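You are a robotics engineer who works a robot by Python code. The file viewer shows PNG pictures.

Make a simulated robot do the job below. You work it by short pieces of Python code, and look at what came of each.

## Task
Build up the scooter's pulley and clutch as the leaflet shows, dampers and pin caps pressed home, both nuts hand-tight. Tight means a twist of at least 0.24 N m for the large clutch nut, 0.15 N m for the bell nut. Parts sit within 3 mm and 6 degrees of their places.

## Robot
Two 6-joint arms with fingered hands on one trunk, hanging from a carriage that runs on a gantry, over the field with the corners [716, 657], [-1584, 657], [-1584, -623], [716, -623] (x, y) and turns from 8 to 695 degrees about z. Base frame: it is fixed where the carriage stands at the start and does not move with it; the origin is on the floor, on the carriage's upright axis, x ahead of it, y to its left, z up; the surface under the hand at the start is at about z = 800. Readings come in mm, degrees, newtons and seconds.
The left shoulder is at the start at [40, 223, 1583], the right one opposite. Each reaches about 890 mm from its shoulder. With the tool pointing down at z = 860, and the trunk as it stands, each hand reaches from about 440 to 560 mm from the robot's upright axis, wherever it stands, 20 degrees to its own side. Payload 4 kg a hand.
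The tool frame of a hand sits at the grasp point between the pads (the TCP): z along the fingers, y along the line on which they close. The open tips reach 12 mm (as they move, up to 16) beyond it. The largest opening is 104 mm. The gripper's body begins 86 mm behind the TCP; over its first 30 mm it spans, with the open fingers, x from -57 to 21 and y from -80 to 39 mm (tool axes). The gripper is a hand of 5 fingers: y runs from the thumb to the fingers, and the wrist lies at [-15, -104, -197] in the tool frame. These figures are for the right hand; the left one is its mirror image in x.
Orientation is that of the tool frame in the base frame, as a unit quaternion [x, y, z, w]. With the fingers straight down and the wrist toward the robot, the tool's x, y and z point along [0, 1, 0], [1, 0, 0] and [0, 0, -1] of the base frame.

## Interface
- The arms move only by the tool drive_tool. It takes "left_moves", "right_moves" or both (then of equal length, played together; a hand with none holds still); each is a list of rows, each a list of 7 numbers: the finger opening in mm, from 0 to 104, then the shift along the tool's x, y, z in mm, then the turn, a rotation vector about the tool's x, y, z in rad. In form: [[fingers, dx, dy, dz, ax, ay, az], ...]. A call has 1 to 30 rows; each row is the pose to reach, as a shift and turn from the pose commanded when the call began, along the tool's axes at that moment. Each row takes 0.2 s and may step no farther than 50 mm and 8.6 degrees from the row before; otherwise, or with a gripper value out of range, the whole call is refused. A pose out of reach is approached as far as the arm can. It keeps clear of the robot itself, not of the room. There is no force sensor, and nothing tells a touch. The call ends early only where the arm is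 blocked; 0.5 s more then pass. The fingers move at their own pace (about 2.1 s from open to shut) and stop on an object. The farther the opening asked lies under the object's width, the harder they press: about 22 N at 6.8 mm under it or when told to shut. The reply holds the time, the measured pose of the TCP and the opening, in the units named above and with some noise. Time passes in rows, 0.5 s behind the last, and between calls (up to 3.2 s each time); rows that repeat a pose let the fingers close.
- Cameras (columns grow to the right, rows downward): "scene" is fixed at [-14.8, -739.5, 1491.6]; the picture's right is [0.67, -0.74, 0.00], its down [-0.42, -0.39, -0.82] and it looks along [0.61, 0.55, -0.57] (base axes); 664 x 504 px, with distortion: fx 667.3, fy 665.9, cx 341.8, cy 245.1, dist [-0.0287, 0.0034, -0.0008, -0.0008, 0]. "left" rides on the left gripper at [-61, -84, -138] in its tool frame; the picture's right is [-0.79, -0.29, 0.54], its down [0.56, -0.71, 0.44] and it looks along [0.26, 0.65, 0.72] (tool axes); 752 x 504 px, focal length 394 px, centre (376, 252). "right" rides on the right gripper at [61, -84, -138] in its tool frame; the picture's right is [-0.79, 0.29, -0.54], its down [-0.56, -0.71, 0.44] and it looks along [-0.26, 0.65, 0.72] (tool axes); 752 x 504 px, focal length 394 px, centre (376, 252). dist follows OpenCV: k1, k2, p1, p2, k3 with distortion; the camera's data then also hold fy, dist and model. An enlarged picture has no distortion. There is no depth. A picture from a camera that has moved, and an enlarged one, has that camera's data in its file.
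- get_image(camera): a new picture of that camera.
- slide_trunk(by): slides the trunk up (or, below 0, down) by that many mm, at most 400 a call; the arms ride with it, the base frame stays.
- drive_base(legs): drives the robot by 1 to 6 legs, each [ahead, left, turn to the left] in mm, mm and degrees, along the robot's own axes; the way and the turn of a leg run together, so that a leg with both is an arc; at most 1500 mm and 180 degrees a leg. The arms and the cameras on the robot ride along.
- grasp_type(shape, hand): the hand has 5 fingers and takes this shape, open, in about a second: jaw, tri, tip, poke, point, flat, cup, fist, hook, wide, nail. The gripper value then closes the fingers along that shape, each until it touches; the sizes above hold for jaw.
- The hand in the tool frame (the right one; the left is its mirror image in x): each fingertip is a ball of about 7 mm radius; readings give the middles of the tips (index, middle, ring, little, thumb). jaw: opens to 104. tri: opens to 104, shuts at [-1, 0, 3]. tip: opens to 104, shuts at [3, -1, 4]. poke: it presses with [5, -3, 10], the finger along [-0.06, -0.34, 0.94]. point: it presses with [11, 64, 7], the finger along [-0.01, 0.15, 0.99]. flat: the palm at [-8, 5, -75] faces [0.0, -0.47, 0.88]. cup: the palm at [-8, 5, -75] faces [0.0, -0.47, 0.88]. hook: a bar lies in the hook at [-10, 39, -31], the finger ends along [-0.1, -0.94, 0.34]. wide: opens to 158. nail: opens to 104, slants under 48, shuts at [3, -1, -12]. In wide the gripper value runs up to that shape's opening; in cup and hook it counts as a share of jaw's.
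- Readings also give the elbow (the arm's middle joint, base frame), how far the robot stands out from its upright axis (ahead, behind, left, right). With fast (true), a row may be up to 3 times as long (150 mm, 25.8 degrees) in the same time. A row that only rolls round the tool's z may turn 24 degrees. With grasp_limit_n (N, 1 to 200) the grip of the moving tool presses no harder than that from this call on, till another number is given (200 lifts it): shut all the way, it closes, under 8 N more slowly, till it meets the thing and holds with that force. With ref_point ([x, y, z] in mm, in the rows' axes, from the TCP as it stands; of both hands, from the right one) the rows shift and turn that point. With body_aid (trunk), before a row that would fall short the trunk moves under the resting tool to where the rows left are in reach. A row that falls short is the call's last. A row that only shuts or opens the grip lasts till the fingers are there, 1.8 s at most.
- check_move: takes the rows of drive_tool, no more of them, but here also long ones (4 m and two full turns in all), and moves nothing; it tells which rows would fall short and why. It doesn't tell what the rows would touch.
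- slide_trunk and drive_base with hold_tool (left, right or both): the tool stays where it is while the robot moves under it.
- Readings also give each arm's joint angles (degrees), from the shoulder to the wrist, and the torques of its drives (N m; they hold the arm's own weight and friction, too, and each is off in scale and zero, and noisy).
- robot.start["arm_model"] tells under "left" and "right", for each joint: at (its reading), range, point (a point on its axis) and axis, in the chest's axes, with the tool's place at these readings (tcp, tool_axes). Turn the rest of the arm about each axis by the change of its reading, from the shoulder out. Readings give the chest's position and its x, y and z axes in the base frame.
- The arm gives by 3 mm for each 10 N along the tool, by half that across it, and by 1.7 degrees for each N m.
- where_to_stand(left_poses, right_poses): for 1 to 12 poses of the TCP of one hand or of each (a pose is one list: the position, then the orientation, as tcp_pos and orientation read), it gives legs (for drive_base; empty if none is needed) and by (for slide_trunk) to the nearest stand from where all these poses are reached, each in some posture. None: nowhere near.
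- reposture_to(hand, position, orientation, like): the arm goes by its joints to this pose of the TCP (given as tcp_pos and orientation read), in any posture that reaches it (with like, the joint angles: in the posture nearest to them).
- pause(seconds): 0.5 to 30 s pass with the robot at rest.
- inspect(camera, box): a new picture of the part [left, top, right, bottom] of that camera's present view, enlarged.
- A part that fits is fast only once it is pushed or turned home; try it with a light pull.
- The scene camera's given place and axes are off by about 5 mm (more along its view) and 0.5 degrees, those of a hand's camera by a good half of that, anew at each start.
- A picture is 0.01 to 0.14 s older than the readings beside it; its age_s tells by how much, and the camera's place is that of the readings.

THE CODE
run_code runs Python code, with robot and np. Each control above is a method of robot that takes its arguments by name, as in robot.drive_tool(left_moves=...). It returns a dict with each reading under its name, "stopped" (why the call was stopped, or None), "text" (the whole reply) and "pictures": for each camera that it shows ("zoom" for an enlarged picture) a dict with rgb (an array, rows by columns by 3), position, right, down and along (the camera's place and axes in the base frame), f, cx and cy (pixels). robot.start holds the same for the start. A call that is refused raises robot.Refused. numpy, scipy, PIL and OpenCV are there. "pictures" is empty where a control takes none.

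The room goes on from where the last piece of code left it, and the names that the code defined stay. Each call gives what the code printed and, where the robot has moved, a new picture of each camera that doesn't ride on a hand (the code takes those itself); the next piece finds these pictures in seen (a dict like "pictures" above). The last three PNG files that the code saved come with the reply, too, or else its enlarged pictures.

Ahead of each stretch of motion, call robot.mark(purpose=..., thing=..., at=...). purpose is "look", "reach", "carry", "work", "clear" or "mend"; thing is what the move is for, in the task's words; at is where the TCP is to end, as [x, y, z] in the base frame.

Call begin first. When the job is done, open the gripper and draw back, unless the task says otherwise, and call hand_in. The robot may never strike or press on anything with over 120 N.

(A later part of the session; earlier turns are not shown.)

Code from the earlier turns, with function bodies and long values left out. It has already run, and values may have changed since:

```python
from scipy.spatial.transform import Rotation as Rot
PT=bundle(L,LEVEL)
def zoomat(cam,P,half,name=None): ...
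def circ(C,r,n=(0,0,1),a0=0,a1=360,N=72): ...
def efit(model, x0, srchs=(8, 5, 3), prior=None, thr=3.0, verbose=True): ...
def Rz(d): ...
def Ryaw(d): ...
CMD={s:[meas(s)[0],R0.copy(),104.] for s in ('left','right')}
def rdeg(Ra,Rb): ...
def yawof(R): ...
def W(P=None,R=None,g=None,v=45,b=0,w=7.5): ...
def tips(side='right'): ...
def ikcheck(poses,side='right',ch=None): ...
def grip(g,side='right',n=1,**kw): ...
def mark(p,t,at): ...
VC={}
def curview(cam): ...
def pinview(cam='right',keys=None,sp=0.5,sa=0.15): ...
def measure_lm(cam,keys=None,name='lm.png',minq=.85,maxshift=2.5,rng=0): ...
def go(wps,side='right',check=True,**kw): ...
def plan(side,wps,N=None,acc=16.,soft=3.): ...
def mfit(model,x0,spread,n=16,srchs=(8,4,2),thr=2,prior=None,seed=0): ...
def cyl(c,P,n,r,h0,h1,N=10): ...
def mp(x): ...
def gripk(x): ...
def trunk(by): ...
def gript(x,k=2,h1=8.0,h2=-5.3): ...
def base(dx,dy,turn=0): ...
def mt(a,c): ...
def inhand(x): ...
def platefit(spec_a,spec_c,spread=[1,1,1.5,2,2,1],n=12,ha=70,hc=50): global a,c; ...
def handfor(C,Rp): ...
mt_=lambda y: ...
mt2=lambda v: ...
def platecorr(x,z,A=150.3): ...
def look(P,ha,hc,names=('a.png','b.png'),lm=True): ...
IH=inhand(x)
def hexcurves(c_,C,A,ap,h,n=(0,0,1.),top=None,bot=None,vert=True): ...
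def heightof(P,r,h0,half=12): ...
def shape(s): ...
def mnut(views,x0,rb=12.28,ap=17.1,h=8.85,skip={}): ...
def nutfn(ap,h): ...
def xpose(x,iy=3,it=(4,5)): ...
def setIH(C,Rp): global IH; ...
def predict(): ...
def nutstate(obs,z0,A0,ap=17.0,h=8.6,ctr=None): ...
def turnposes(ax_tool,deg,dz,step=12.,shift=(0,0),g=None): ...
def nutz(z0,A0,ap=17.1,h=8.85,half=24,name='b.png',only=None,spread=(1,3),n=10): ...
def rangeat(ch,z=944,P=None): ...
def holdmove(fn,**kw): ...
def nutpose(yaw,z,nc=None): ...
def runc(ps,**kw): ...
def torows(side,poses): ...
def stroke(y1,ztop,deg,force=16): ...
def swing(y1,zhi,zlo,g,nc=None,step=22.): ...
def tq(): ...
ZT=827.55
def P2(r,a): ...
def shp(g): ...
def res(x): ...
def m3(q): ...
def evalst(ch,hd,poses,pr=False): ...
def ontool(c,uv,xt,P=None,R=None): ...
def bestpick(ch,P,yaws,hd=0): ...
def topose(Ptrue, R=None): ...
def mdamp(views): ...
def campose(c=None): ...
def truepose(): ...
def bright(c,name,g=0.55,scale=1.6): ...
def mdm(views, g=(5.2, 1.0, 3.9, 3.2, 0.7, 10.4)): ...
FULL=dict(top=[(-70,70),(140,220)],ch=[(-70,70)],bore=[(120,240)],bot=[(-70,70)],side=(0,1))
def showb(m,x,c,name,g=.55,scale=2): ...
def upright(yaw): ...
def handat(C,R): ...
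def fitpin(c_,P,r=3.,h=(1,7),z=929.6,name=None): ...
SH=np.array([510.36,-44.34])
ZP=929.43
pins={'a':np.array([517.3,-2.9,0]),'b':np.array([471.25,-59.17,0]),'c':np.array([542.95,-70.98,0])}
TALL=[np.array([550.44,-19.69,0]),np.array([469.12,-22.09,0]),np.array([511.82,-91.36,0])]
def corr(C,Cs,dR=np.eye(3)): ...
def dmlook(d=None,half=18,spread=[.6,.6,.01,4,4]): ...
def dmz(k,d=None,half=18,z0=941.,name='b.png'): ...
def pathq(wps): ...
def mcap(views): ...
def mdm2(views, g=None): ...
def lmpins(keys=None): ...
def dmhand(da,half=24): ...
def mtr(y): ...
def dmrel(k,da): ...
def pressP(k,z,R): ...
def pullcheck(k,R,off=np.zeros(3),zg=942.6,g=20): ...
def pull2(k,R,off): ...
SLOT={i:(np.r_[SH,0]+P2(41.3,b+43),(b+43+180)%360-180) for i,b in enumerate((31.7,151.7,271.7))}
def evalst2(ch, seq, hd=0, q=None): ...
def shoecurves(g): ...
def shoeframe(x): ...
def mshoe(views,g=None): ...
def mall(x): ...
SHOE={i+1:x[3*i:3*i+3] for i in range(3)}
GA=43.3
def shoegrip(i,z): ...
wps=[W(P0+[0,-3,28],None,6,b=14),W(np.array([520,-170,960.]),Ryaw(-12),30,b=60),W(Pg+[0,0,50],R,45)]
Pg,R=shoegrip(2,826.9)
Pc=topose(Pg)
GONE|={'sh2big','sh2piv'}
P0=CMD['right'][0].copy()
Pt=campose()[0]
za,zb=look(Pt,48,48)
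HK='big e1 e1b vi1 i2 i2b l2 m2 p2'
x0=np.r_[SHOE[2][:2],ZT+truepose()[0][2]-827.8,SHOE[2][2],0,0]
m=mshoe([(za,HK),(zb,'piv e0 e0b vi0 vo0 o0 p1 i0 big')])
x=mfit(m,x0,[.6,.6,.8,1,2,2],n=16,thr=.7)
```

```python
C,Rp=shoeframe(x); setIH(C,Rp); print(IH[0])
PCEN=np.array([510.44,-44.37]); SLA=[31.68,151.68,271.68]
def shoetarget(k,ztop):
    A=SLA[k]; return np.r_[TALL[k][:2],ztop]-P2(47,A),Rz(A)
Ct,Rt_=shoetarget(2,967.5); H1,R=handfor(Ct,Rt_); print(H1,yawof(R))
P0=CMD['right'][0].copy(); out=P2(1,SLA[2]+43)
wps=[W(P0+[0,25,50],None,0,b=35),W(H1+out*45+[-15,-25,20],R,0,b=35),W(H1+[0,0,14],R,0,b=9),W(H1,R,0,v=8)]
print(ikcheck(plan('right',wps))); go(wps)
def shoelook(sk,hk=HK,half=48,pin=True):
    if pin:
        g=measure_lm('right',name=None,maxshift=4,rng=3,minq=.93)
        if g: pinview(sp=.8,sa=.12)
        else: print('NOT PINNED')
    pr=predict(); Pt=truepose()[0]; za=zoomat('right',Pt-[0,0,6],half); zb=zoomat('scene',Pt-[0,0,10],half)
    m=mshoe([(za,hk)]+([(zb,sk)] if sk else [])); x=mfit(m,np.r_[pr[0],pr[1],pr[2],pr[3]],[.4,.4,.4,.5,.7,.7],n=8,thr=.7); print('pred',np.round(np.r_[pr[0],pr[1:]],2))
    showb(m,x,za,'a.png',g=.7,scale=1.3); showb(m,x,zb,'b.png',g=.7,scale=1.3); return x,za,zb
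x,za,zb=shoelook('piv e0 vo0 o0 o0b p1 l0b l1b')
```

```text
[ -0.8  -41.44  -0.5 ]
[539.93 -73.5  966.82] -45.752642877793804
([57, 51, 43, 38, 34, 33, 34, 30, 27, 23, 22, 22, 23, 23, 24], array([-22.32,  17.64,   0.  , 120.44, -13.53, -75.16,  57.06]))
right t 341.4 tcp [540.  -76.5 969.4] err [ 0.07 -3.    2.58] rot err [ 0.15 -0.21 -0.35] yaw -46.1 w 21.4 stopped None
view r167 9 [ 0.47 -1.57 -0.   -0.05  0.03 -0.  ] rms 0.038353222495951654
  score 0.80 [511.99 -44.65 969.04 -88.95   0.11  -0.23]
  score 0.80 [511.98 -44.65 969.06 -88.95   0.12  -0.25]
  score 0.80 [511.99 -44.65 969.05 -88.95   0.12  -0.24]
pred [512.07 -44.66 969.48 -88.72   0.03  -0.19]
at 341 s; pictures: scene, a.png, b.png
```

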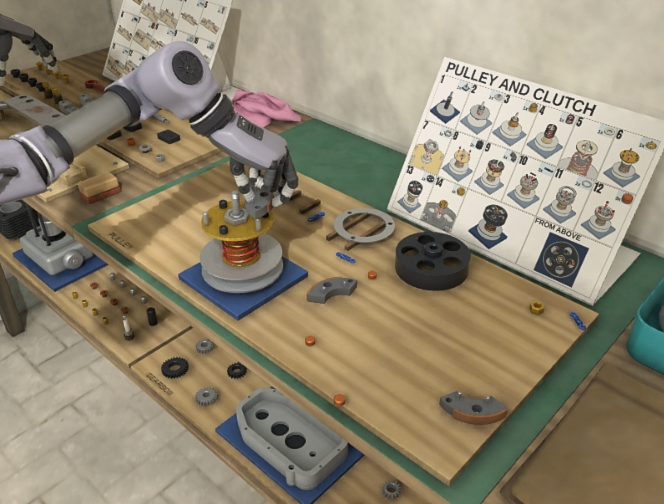

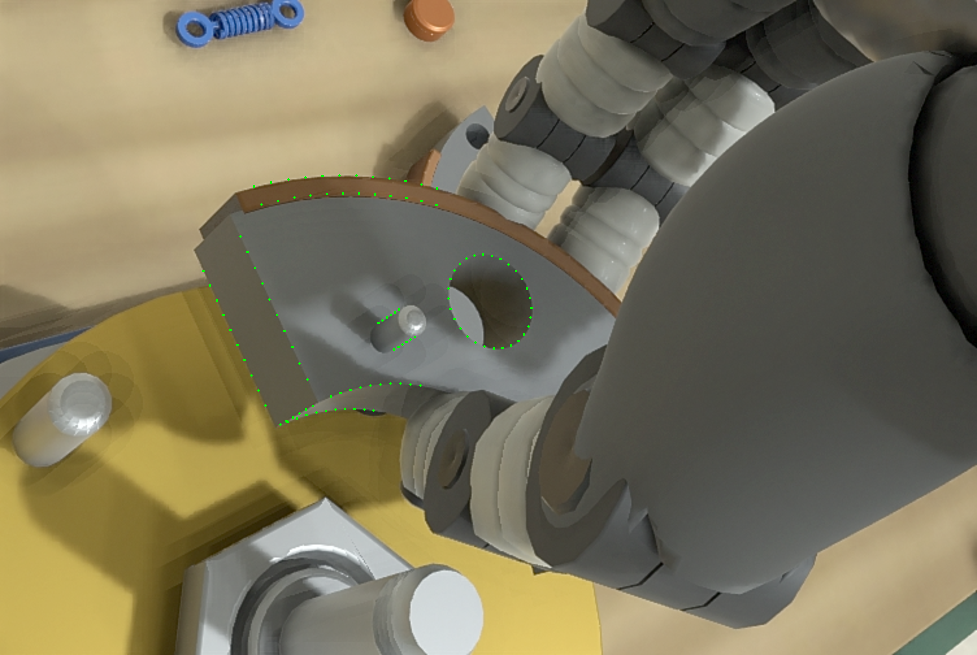

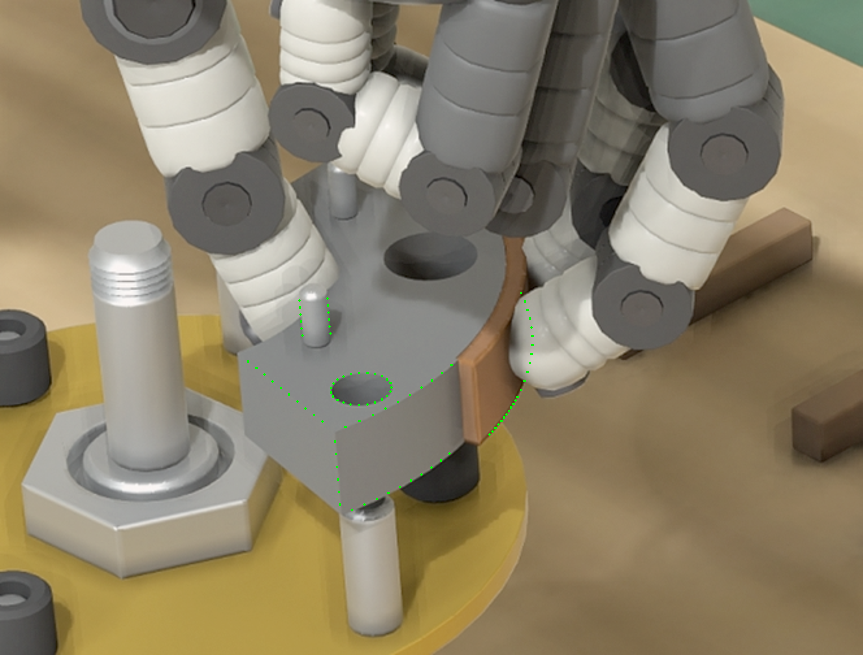

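```python
def shoecorr(x,k,zbot,pitch=0.,swing=0.):
    C,Rp=shoeframe(x); A=SLA[k]
    tang=P2(1,A+GA+90); Rt_=Rot.from_rotvec(np.radians(pitch)*tang).as_matrix()@Rz(A-swing)
    piv=C+Rp@(P2(47,0)+[0,0,-14]); tgt=np.r_[TALL[k][:2],zbot]
    print('pivot off',np.round(piv-tgt,2),'big off',np.round((C+Rp@(P2(42,49)+[0,0,-14]))[:2]-pins['abc'[k]][:2],2))
    return corr(piv,tgt,Rt_@Rp.T)
setIH(*shoeframe(x))
Pn,Rn=shoecorr(x,2,950.8,2.,.3); print(Pn-CMD['right'][0],rdeg(Rn,CMD['right'][1]))
go([W(Pn,Rn,0,v=3)])
x,za,zb=shoelook('piv e0 vo0 o0 o0b p1 l0b l1b'); _=shoecorr(x,2,950.8,2.,.3)
```

```text
pivot off [ 1.   -0.22  4.05] big off [ 1.2  -0.58]
[-0.8   0.1  -4.29] [1.19 1.29 0.33]
right t 342.5 tcp [540.8 -74.  963.7] err [ 1.67 -0.61  1.17] rot err [-0.16 -0.03 -0.37] yaw -45.8 w 21.0 stopped None
view r168 8 [ 1.03  0.43  0.84  0.07 -0.01 -0.04] rms 0.03854887229373219
  score 0.78 [511.44 -44.24 966.29 -89.11   1.69  -1.36]
  score 0.78 [511.44 -44.24 966.28 -89.12   1.69  -1.34]
  score 0.78 [511.44 -44.24 966.29 -89.12   1.69  -1.35]
pred [510.98 -44.55 966.13 -88.62   1.5   -1.08]
pivot off [-0.08  0.47  0.36] big off [0.18 0.03]
at 342 s; pictures: scene, a.png, b.png
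```

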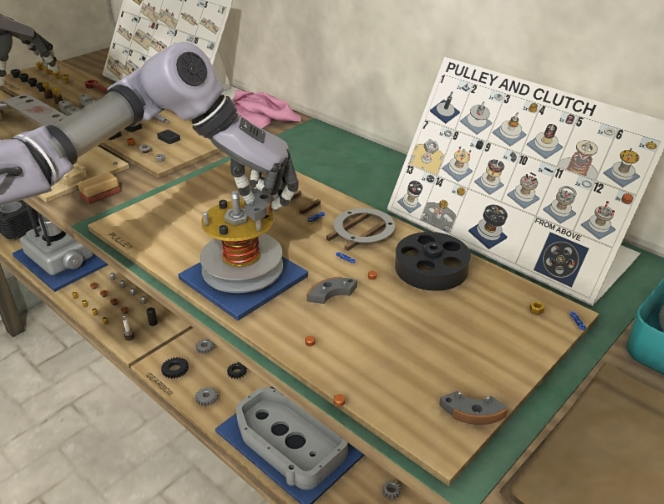

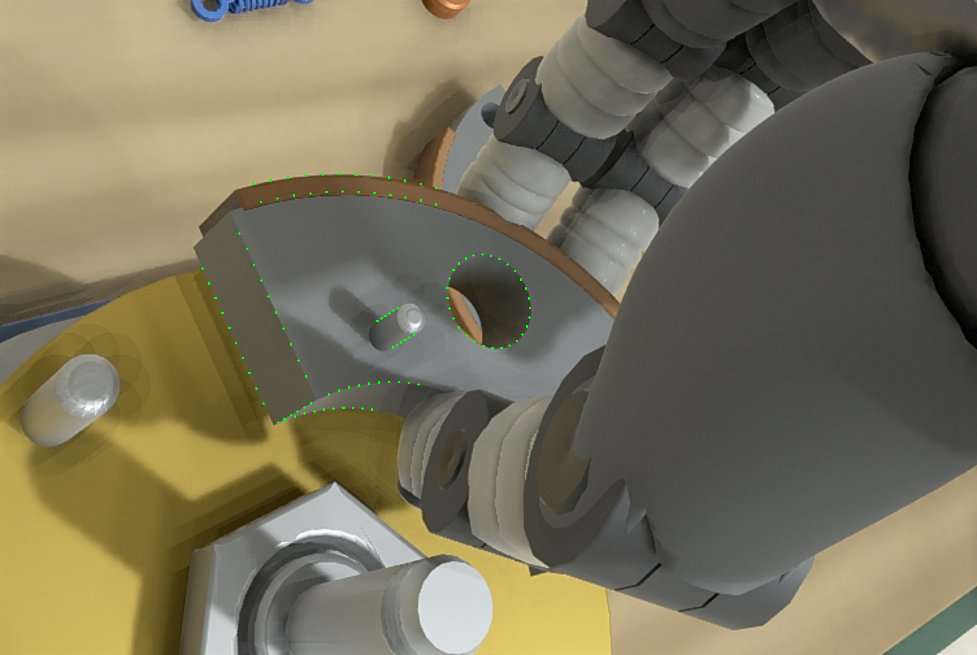

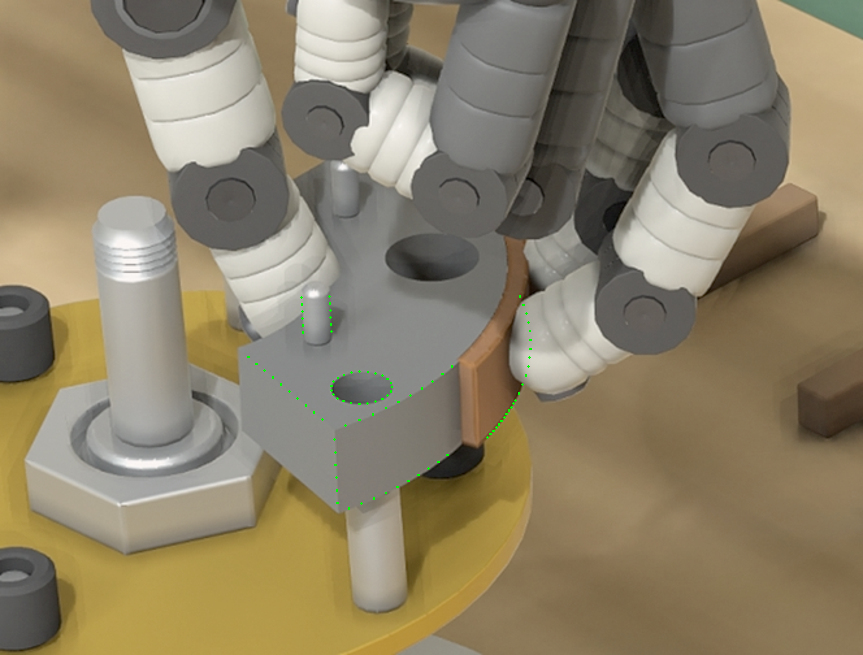

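```python
setIH(*shoeframe(x))
Pn,Rn=shoecorr(x,2,950.4,2.,.5)
go([W(Pn,Rn,0,v=2),W(Pn-[0,0,12.3],Rn,0,v=2.5)])
x,za,zb=shoelook('piv e0 vo0 o0 o0b p1 l0b l1b'); _=shoecorr(x,2,938,2.,.3); print(tips()[[0,1,4]].tolist())
```

```text
pivot off [-0.08  0.47  0.76] big off [0.18 0.03]
right t 343.8 tcp [541.2 -76.  953.3] err [ 2.14 -2.26  3.68] rot err [ 0.19  0.17 -0.2 ] yaw -45.3 w 21.0 stopped None
view r169 8 [-0.24 -0.08  0.05 -0.03  0.08  0.02] rms 0.03905504156941513
  score 0.76 [512.78 -44.91 955.56 -89.79   3.24  -0.73]
  score 0.76 [512.78 -44.91 955.56 -89.8    3.24  -0.74]
  score 0.76 [512.78 -44.91 955.56 -89.79   3.24  -0.74]
pred [511.93 -45.6  955.12 -88.66   1.5   -1.73]
pivot off [ 0.32 -0.37  2.97] big off [ 0.78 -1.18]
[[6.8, 18.5, 4.2], [-10.0, 16.9, 4.1], [1.1, -20.4, 2.7]]
at 344 s; pictures: scene, a.png, b.png
```

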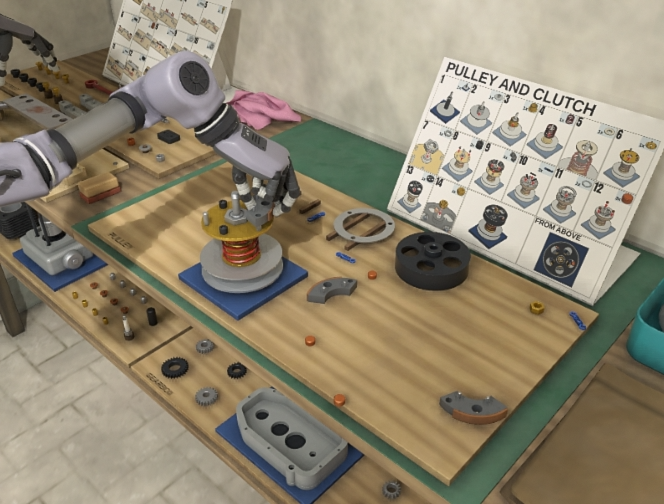

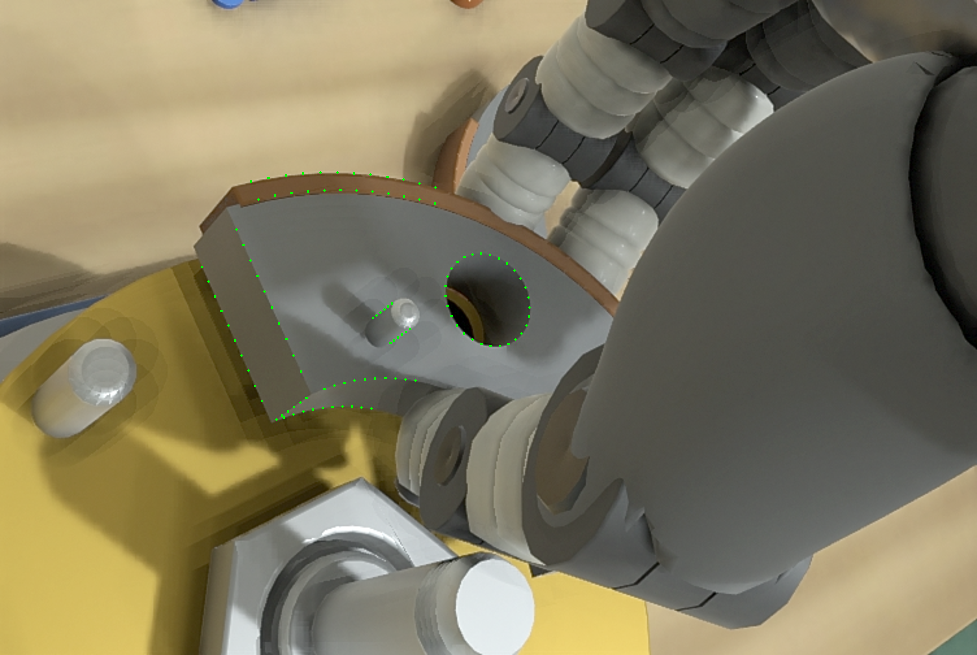

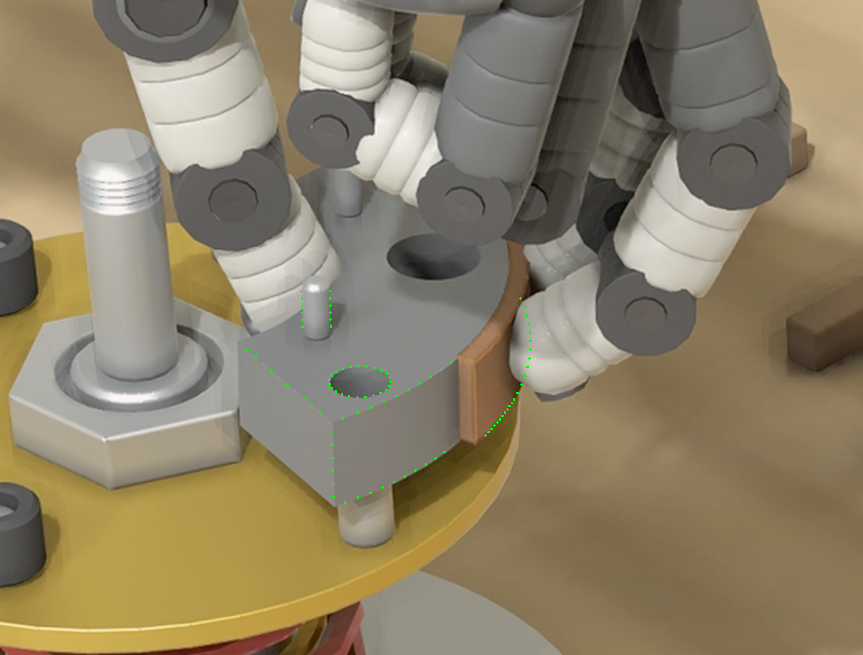

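```python
setIH(*shoeframe(x))
P0,R_,_=CMD['right']; P0=P0.copy()
go([W(P0+[-.9,1.3,-.5],R_,0,v=1.5),W(P0+[-1.2,1.6,-3.6],R_,0,v=1.5)])
x,za,zb=shoelook('piv e0 vo0 o0 o0b p1 l0b l1b'); _=shoecorr(x,2,938,2.,.3); print(tips()[[0,1,4]].tolist())
```

```text
right t 344.7 tcp [542.  -73.9 953.1] err [ 4.14 -1.76  7.08] rot err [ 0.33  0.1  -0.2 ] yaw -45.3 w 20.6 stopped None
view r170 7 [ 0.2  -0.35  0.01 -0.04  0.02 -0.  ] rms 0.037479021023451006
  score 0.75 [512.74 -44.92 955.66 -89.6    3.38  -1.61]
  score 0.75 [512.74 -44.92 955.67 -89.61   3.38  -1.61]
  score 0.75 [512.74 -44.92 955.67 -89.6    3.38  -1.61]
pred [512.86 -44.63 954.95 -89.75   3.32  -0.87]
pivot off [ 0.38 -0.15  2.36] big off [ 0.78 -0.85]
[[6.8, 18.5, 4.2], [-10.0, 16.9, 4.1], [-0.2, -19.6, 2.8]]
at 345 s; pictures: scene, a.png, b.png
```

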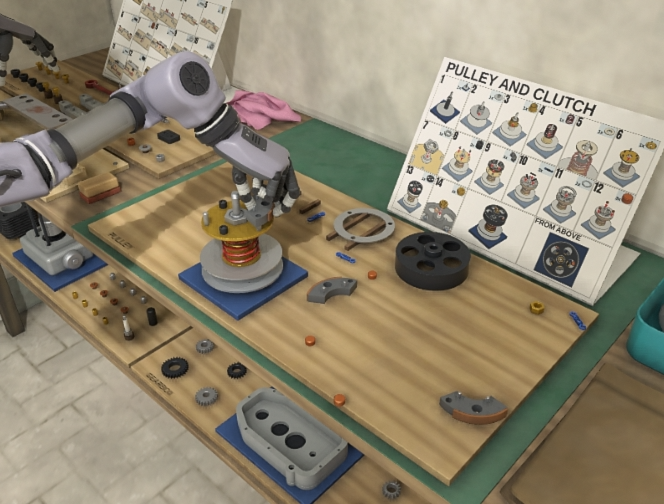

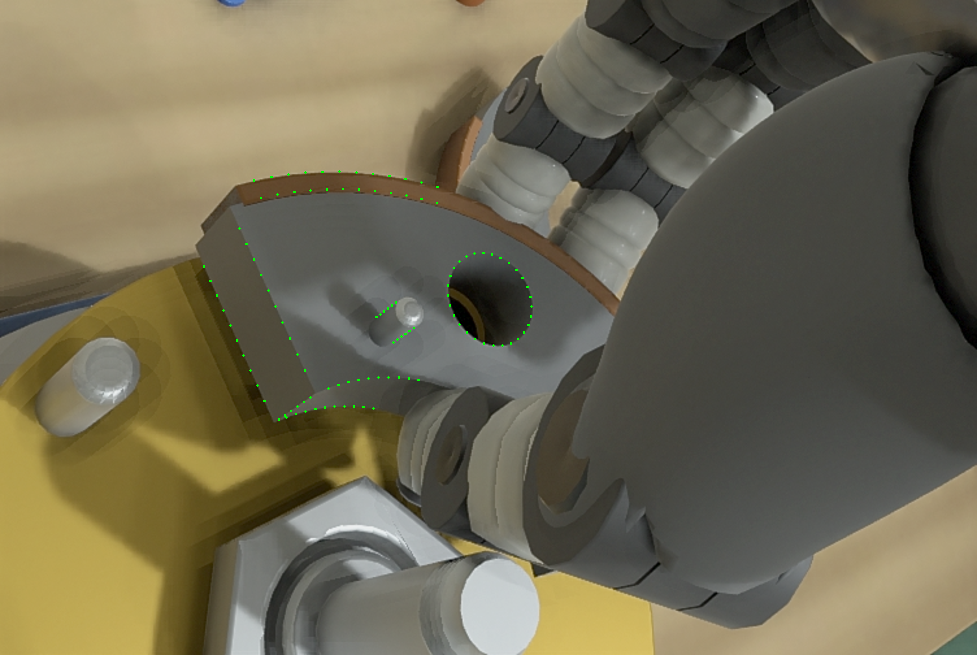

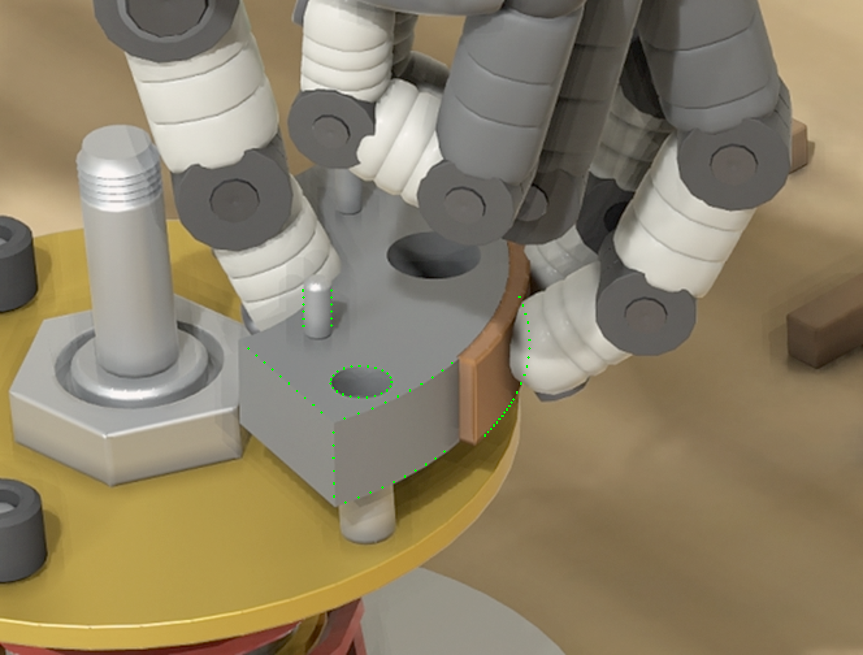

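```python
def pitchrelease(k,deg=8,dout=2.5,dz=4.,g=30):
    P0,R_,_=CMD['right']; A=SLA[k]+GA; tang=P2(1,A+90); out=P2(1,A); Pb=P0+R_@np.array([0,-20,3.]); ps=[]
    for f in (.4,.8,1.):
        dR=Rot.from_rotvec(np.radians(deg*f)*tang).as_matrix(); ps.append((Pb+dR@(P0-Pb)+out*dout*f+[0,0,dz*min(1,f*1.5)],dR@R_,g))
    return ps
mark('clear','shoe',CMD['right'][0]+[0,0,4])
ps=pitchrelease(2,dout=4.5,dz=5.)
runc(ps)
xs=x.copy()
def shoefit(x0,sk,hk,half=48,spread=[.5,.5,3,1,1.5,1.5],n=14):
    g=measure_lm('right',name=None,maxshift=4,rng=3,minq=.93)
    if g: pinview(sp=.8,sa=.12)
    Cg=np.array(x0[:3])+Rz(x0[3])@P2(35,40); za=zoomat('right',Cg,half); zb=zoomat('scene',Cg-[0,0,4],half)
    m=mshoe(([(za,hk)] if hk else [])+([(zb,sk)] if sk else [])); x=mfit(m,x0,spread,n=n,thr=.7)
    showb(m,x,za,'a.png',g=.7,scale=1.3); showb(m,x,zb,'b.png',g=.7,scale=1.3); return x
x=shoefit(np.r_[511,-44.5,950,-88.5,1,0],'piv e0 vo0 o0 o0b p1 l0b l1b big',HK); print(tips()[[0,1,4]].tolist())
```

```text
right t 345.8 tcp [541.8 -75.8 950. ] err [ 0.66 -0.39  1.8 ] rot err [-0.21  0.07 -0.46] yaw -45.6 w 29.9 stopped None
view r171 11 [ 0.24 -0.6   0.    0.02  0.01 -0.06] rms 0.03869412685490375
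  score 0.73 [511.72 -44.12 950.02 -88.74   4.89   3.52]
  score 0.73 [511.72 -44.12 950.03 -88.74   4.9    3.52]
  score 0.73 [511.72 -44.12 950.04 -88.74   4.9    3.5 ]
[[7.9, 22.6, 3.9], [-9.7, 22.0, 4.4], [0.2, -25.1, 2.9]]
at 346 s; pictures: scene, a.png, b.png
```

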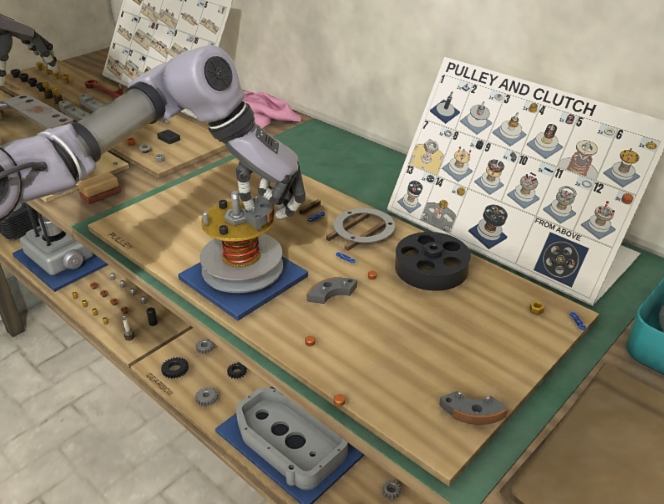

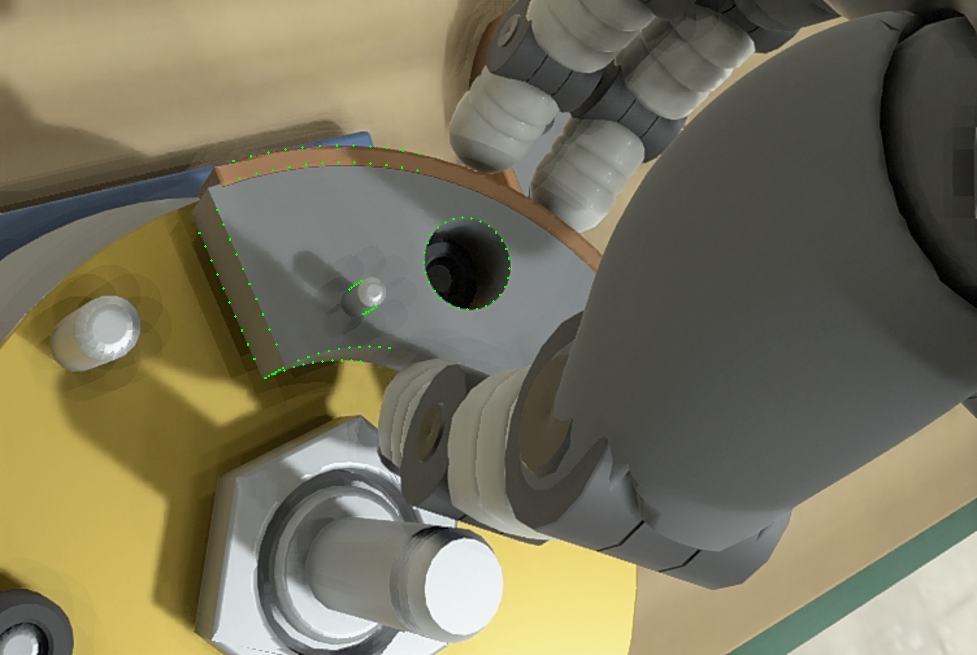

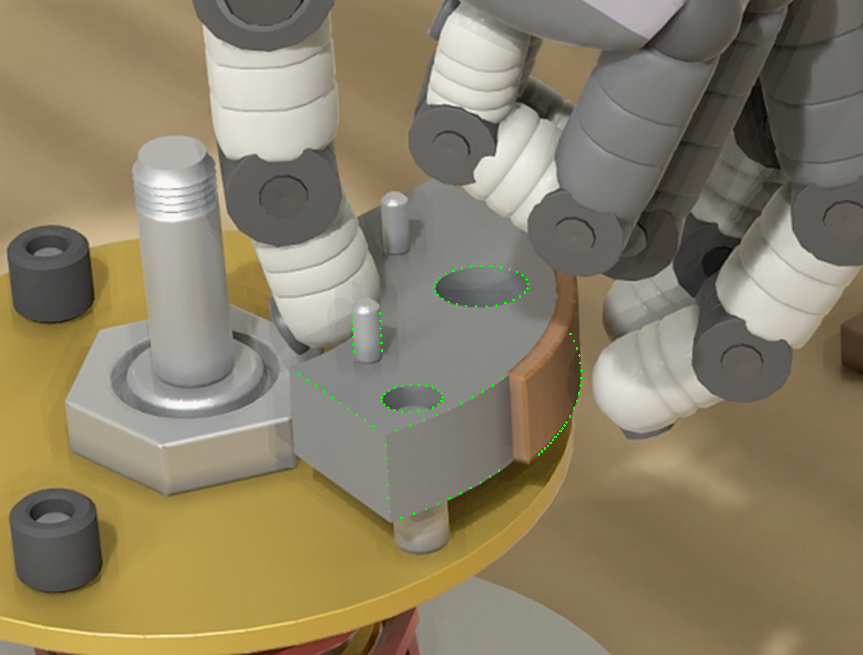

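```python
def thumbat(Pb,R): return np.asarray(Pb,float)-R@tips()[4]
def shoepress(k,ztop_now,off=np.zeros(3)):
    P0,R_,g=CMD['right']; A=SLA[k]; c3=np.r_[PCEN,0]
    up=ztop_now+15
    b0=P0+R_@tips()[4]
    wps=[W(thumbat(np.r_[b0[:2],up],R_),R_,g,b=5,v=10),W(thumbat(c3+P2(42,A+36)+[0,0,up],R_),R_,g,b=8,v=15),W(thumbat(c3+P2(47,A+18.5)+[0,0,up-2],R_)+off,R_,g,b=3,v=12),W(thumbat(c3+P2(47,A+18.5)+[0,0,947.0],R_)+off,R_,g,v=3.5)]
    mark('work','shoe',wps[-1]['P']); go(wps)
shoepress(2,951.5,off=np.array([-.8,.8,0]))
x=shoefit(np.r_[510.5,-44.4,943.5,-88.3,0,0],'e0 vo0 vi0 o0b l0b l1b big i1 i2 e1 p1 p2','big e1 e1b vi1 i2 i2b l2 m2 p2',spread=[.3,.3,1,.5,.5,.5]); print(tips()[[0,1,4]].tolist())
```

```text
right t 348.6 tcp [ 545.3 -107.   950.8] err [ 1.82 -1.27  5.25] rot err [-0.05 -0.01 -0.22] yaw -45.3 w 31.6 stopped None
view r172 9 [-0.24 -0.21  0.61 -0.05  0.05 -0.09] rms 0.043135226702663516
  score 0.69 [510.15 -44.75 943.44 -87.88   0.16  -0.21]
  score 0.69 [510.14 -44.75 943.44 -87.88   0.16  -0.23]
  score 0.69 [510.14 -44.75 943.44 -87.88   0.16  -0.24]
[[7.7, 22.9, 3.8], [-10.2, 21.6, 4.1], [-0.3, -23.8, 3.3]]
at 349 s; pictures: scene, a.png, b.png
```

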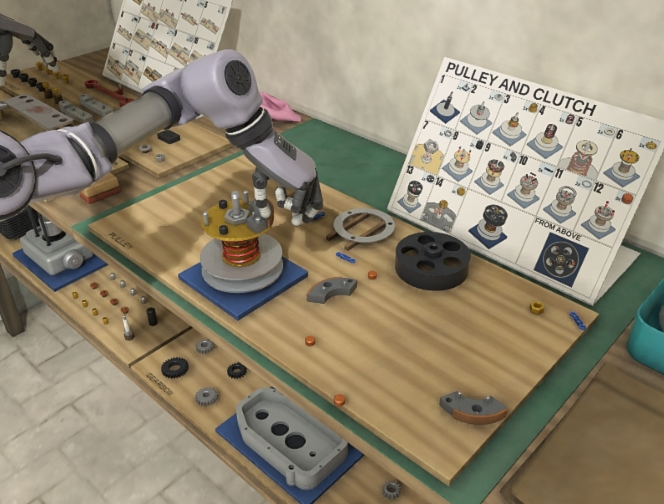

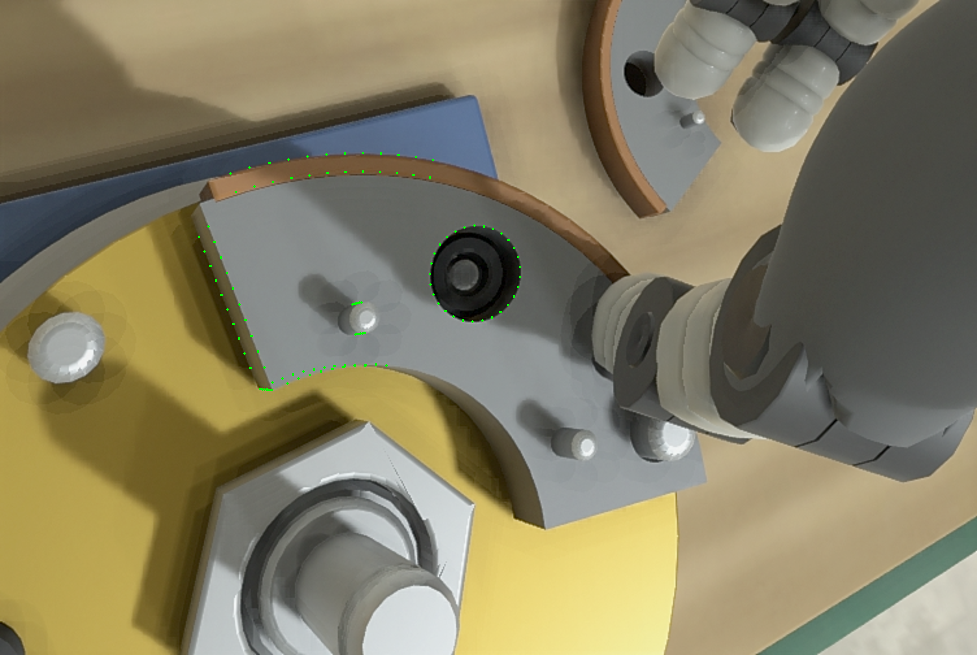

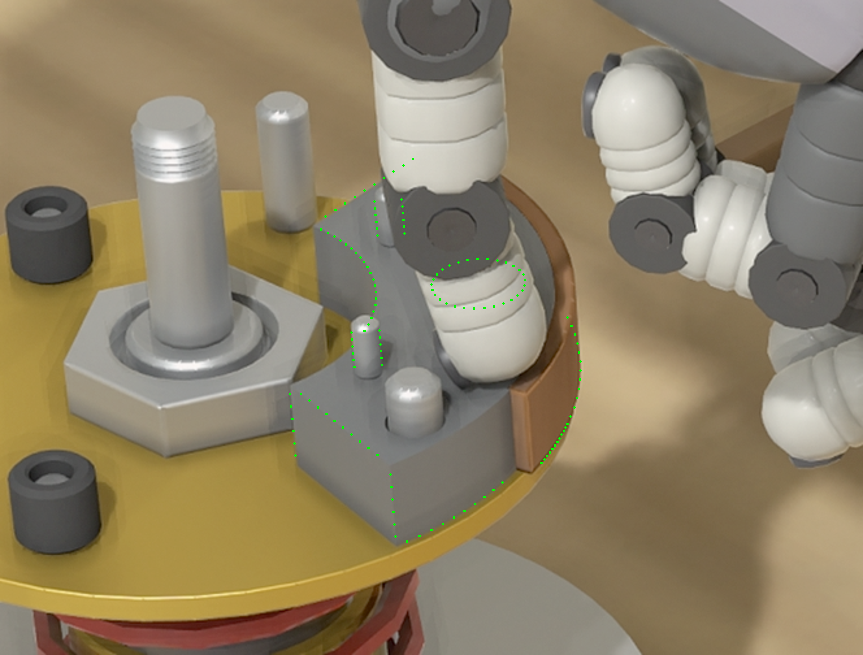

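```python
def shoegrip(i,z,pitch=3.):
    c=SHOE[i]; y=c[2]+GA; R=Rot.from_rotvec(np.radians(pitch)*P2(1,y+90)).as_matrix()@Ryaw(y); return np.r_[c[:2],z]+Rz(c[2])@P2(41.4,GA)-Ryaw(y)@np.array([-1.,0,0]),R
Pg,R=shoegrip(1,828.1); mark('reach','shoe',Pg)
P0,R_,_=CMD['right']; P0=P0.copy()
wps=[W(P0+[3,-5,24],None,32,b=12),W(np.array([590,-165,950.]),Ryaw(5),38,b=30),W(Pg+[0,0,30],R,38)]
print(ikcheck(plan('right',wps)))
go(wps)
za,zb=look(Pg,60,60); print(truepose()[0]-Pg)
m=mshoe([(za,'big e1 e1b i2 i2b l2 m2 p2 i1 l1')]); x=efit(m,np.r_[SHOE[1][:2],ZT,SHOE[1][2],0,0],thr=.7,prior=[2,2,.05,2,.02,.02]); showb(m,x,za,'a.png',g=.8,scale=1); print(SHOE[1])
```

```text
([28, 26, 27, 29, 31, 33, 35, 37, 40, 43, 47, 51, 55, 57, 50, 44, 40, 39, 38, 37], array([  7.42,  39.98,   0.  ,  64.35,  75.55, -77.52, -93.45]))
right t 352.8 tcp [ 581.1 -172.1  860.3] err [ 0.52 -1.28  2.2 ] rot err [ 0.09  0.01 -0.32] yaw 68.9 w 37.1 stopped None
view r173 1 [-1.34  0.85 -0.15  0.01  0.01  0.01] rms 0.022906020227631208
[ 0.81 -0.84 31.13]
[ 567.23 -209.7   827.53   26.02    0.      0.  ] n 134 med 0.26
[ 566.83 -209.88   25.93]
at 353 s; pictures: scene, b.png, a.png
```

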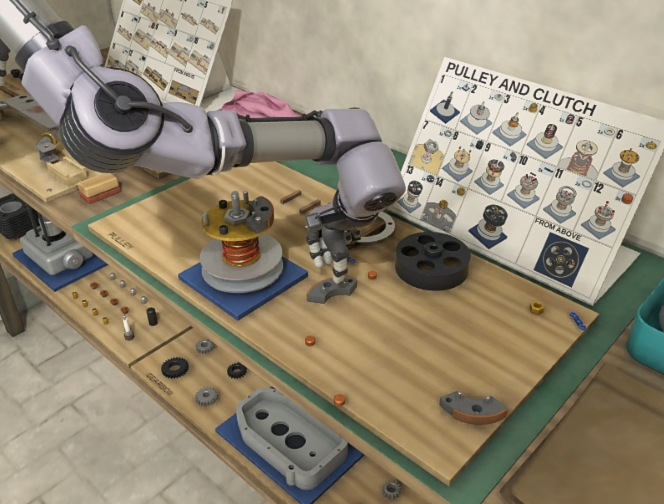

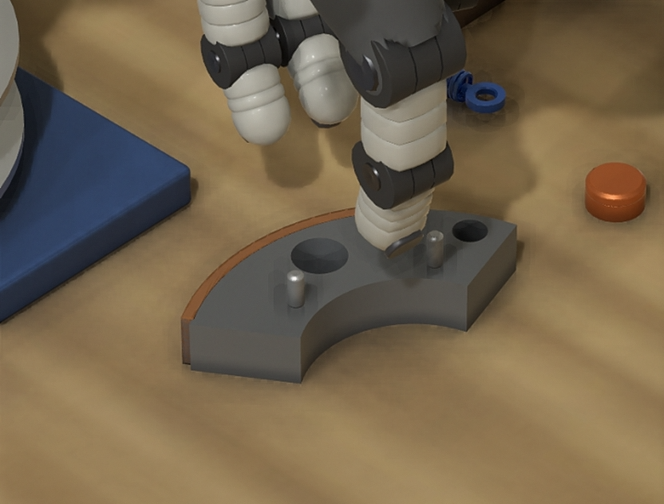

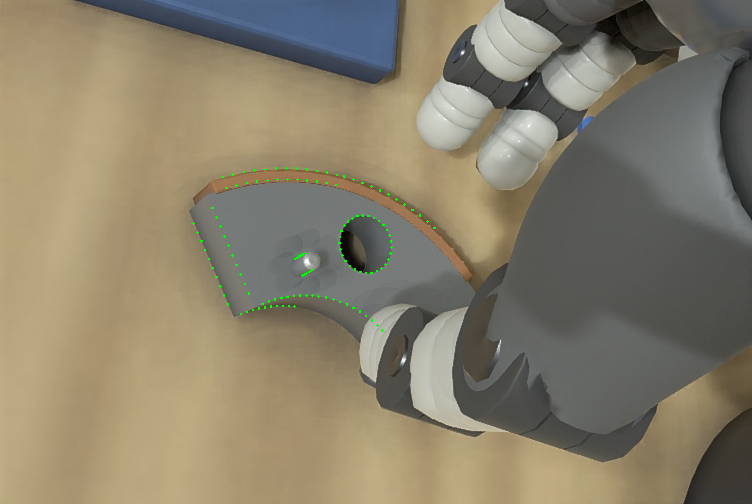

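```python
Pc=topose(Pg+[.3,.15,0]); go([W(Pc,R,38,v=10)])
za,zb=look(Pg,48,48); Pt,Rt=truepose(); print(Pt-Pg,campose()[0]-Pg,tips()[[0,1,4]].tolist())
if abs(Pt[2]-Pg[2])<1.3 and np.linalg.norm((Pt-Pg)[:2])<2:
    grip(0,grasp_limit_n=15); print(tips()[[0,1,4]].tolist()); zg=Pt[2]
    GONE|={'sh1big','sh1piv'}; mark('carry','shoe',SLOT[0][0]+[0,0,950])
    go([W(CMD['right'][0]+[0,0,19],None,0,v=7)])
    x=shoefit(np.r_[SHOE[1][:2],ZT+18,SHOE[1][2],0,0],'piv e1 e1b vi1 i2 i2b p2 l2 big vi0 e0b',HK,spread=[.6,.6,1,1,1.5,1.5]); print(tips()[[0,1,4]].tolist())
```

```text
right t 354.1 tcp [ 580.9 -170.1  828.3] err [ 0.83 -0.27  1.33] rot err [ 0.09  0.01 -0.32] yaw 68.9 w 37.1 stopped None
view r174 1 [-0.91  0.48 -0.21 -0.    0.    0.01] rms 0.018908045710452074
[-0.13 -0.01  0.04] [ 0.78 -0.49  0.25] [[8.0, 25.0, 4.0], [-10.3, 25.8, 4.1], [0.2, -25.7, 2.3]]
right t 355.2 tcp [ 580.5 -170.3  828.2] err [ 0.43 -0.47  1.23] rot err [-0.02  0.03 -0.32] yaw 68.9 w 25.3 stopped None
[[7.2, 18.5, 3.5], [-9.8, 17.2, 3.0], [-0.3, -21.2, 2.6]]
right t 356.5 tcp [ 582.1 -170.2  847.1] err [ 2.03 -0.37  1.13] rot err [ 0.07 -0.1  -0.21] yaw 69.0 w 22.1 stopped None
  score 0.73 [ 567.61 -210.23  845.63   25.61   -0.67    1.29]
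  score 0.73 [ 567.6  -210.23  845.65   25.59   -0.69    1.31]
  score 0.73 [ 567.61 -210.23  845.65   25.59   -0.69    1.31]
[[7.2, 18.5, 3.5], [-9.4, 18.6, 3.8], [0.0, -19.9, 2.6]]
at 357 s; pictures: scene, a.png, b.png
```

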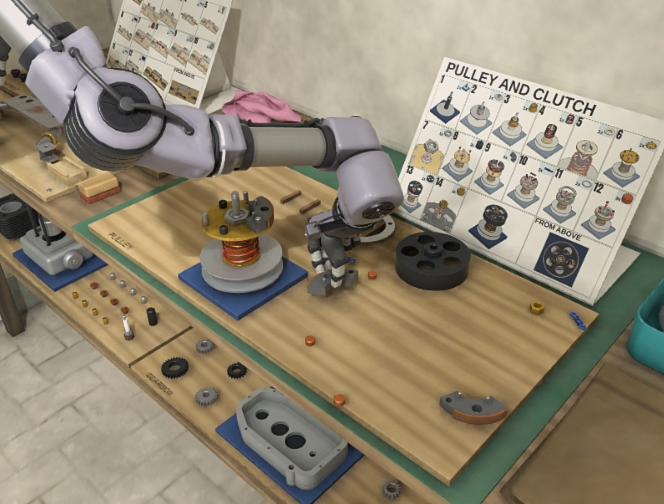

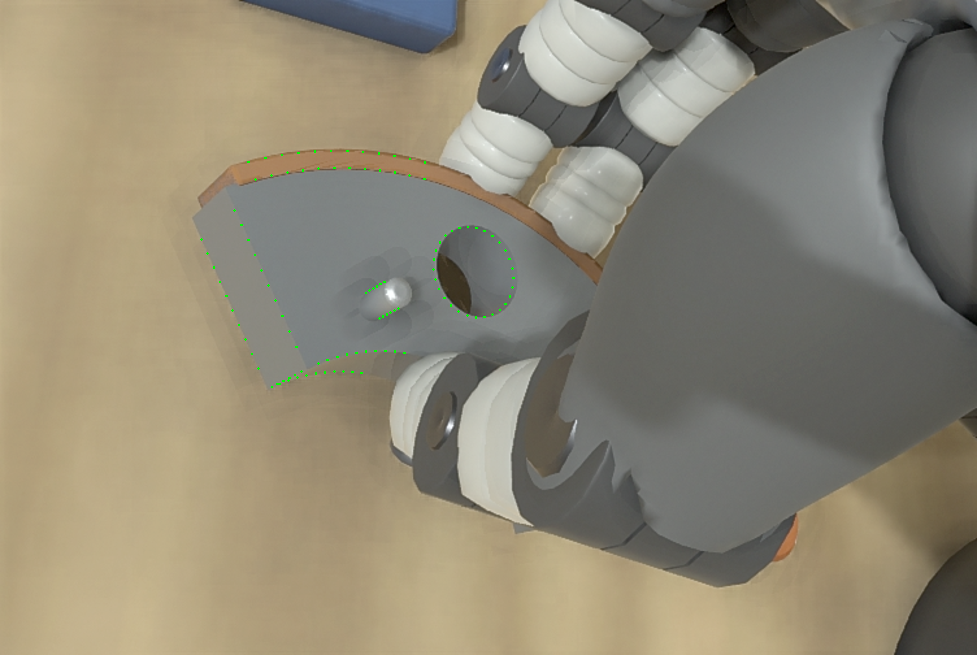

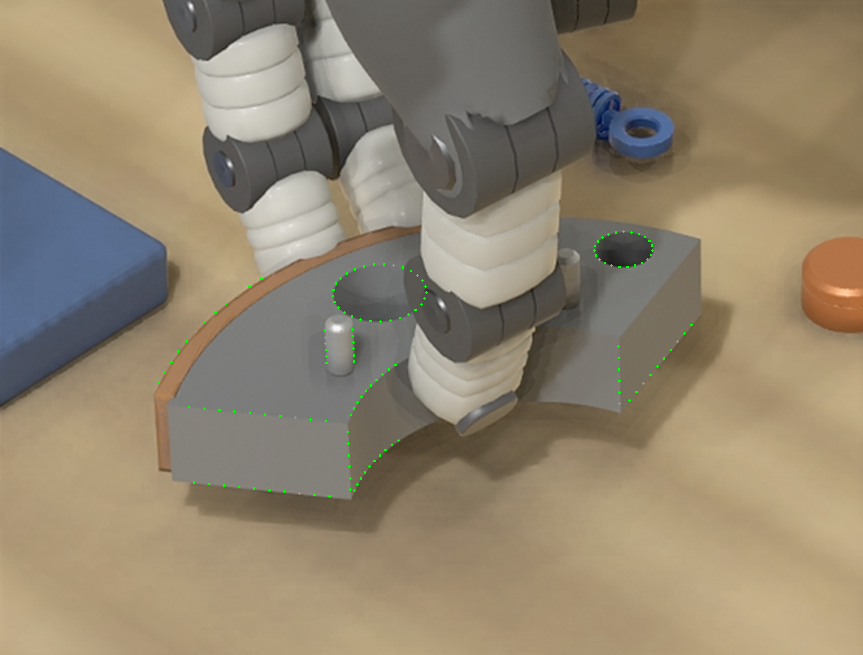

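```python
UP=np.array([0,0,1.])
def platefeat(c_,d):
    o=[]
    for k in d.get('tall',()): o+=cyl(c_,TALL[k]+[0,0,ZP],UP,4,d.get('h0',3),18.5,N=8)
    for k in d.get('damp',''): o+=cyl(c_,pins[k]+[0,0,ZP],UP,6.2,2,9.5,N=6)+[(c_,circ(pins[k]+[0,0,ZP+10.4],3.25,N=16))]
    for a0,a1 in d.get('rim',()): o.append((c_,circ(np.r_[PCEN,ZP],55,a0=a0,a1=a1,N=max(8,int((a1-a0)/3)))))
    if d.get('tip'): o.append((c_,circ(PT['tip'],4.86,N=24))); o+=cyl(c_,np.r_[SH,941.],UP,6,3,26,N=8)
    return o
def joint(mobj,x0,za,fixedfn,spread,n=8,thr=.7,tp=1.,prior=None):
    # object pose and a translation of the hand view, fitted together
    k=len(x0)
    def m(x):
        o=mobj(x[:k])+(fixedfn() if fixedfn else []); return [(c_,P-x[k:] if c_['name']=='right' else P) for c_,P in o]
    x=mfit(m,np.r_[x0,0,0,0],list(spread)+[.3]*3,n=n,thr=thr,prior=(list(prior) if prior is not None else [50]*k)+[tp]*3)
    v=curview('right'); VC[v]=VC.get(v,np.zeros(6))+np.r_[x[k:],0,0,0]
    return x[:k],(lambda y: mobj(y)+(fixedfn() if fixedfn else []))
def shoejoint(x0,sk,hk,pf=None,half=52,spread=[.4,.4,.4,.5,.7,.7],n=8,lm=True):
    if lm:
        g=measure_lm('right',name=None,maxshift=4,rng=3,minq=.93)
        if g: pinview(sp=.8,sa=.12)
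    Cg=np.array(x0[:3])+Rz(x0[3])@P2(28,50); za=zoomat('right',Cg,half); zb=zoomat('scene',Cg-[0,0,4]+Rz(x0[3])@P2(12,0),48)
    zr=zoomat('right',np.r_[SH,940],70) if pf else None
    m=mshoe(([(za,hk)] if hk else [])+([(zb,sk)] if sk else []))
    x,mm=joint(m,x0,za,(lambda: platefeat(zr,pf)) if pf else None,spread,n)
    showb(mm,x,za,'a.png',g=.7,scale=1.2); showb(mm,x,zb,'b.png',g=.7,scale=1.2)
    if pf: showb(mm,x,zr,'c.png',g=.8,scale=1.2)
    return x
x=shoejoint(x,'piv e1 e1b vi1 i2 i2b p2 l2 big vi0 e0b',HK+' l1',lm=False); setIH(*shoeframe(x)); print(IH[0])
Ct,Rt_=shoetarget(0,967.5); H1,R=handfor(Ct,Rt_); print(H1,yawof(R),rdeg(R,Ryaw(yawof(R))))
P0=CMD['right'][0].copy(); out=P2(1,SLA[0]+43)
wps=[W(P0+[25,10,70],None,0,b=35),W(np.array([600,-50,995.]),R,0,b=45),W(H1+[22,18,24],R,0,b=16),W(H1+[0,0,16],R,0,b=9),W(H1,R,0,v=8)]
pathq(wps)
```

```text
score 0.85 [ 566.71 -211.05  846.58   25.68   -0.66    1.27   -0.18   -0.31   -1.29]
  score 0.85 [ 566.63 -211.14  846.7    25.69   -0.64    1.29   -0.27   -0.4    -1.19]
  score 0.84 [ 566.63 -211.13  846.69   25.69   -0.65    1.28   -0.26   -0.38   -1.2 ]
[ -1.99 -41.48   3.21]
[519.39  -3.73 969.16] 74.93019979832039 [-1.86  1.49 -0.02]
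[ 583. -169.  853.] 69 [  8.  39.   0.  63.  75. -77. -94.] 0.0
[ 590. -166.  874.] 69 [  7.  41.   0.  68.  75. -79. -90.] 0.0
[ 601. -157.  907.] 69 [  6.  43.   0.  75.  77. -80. -84.] 0.0
[ 604. -128.  939.] 71 [  3.  44.   0.  86.  78. -81. -77.] 0.0
[602. -93. 964.] 73 [  1.  45.   0.  95.  77. -83. -70.] 0.0
[595. -57. 986.] 75 [ -1.  44.   0. 103.  77. -84. -64.] 0.0
[574. -21. 994.] 75 [ -6.  44.   0. 113.  75. -82. -58.] 0.0
[548.   6. 993.] 75 [-11.  44.   0. 120.  72. -80. -54.] 0.0
[528.   3. 988.] 75 [-17.  48.   0. 122.  74. -75. -54.] 0.0
[521.  -3. 983.] 75 [-19.  50.   0. 121.  75. -72. -55.] 0.0
[519.  -4. 975.] 75 [-19.  48.   0. 120.  74. -72. -56.] 0.0
[519.  -4. 971.] 75 [-18.  47.   0. 120.  74. -73. -57.] 0.0
[519.  -4. 969.] 75 [-18.  47.   0. 119.  73. -73. -57.] 0.0
every row is in reach
at 357 s; pictures: scene, a.png, b.png
```

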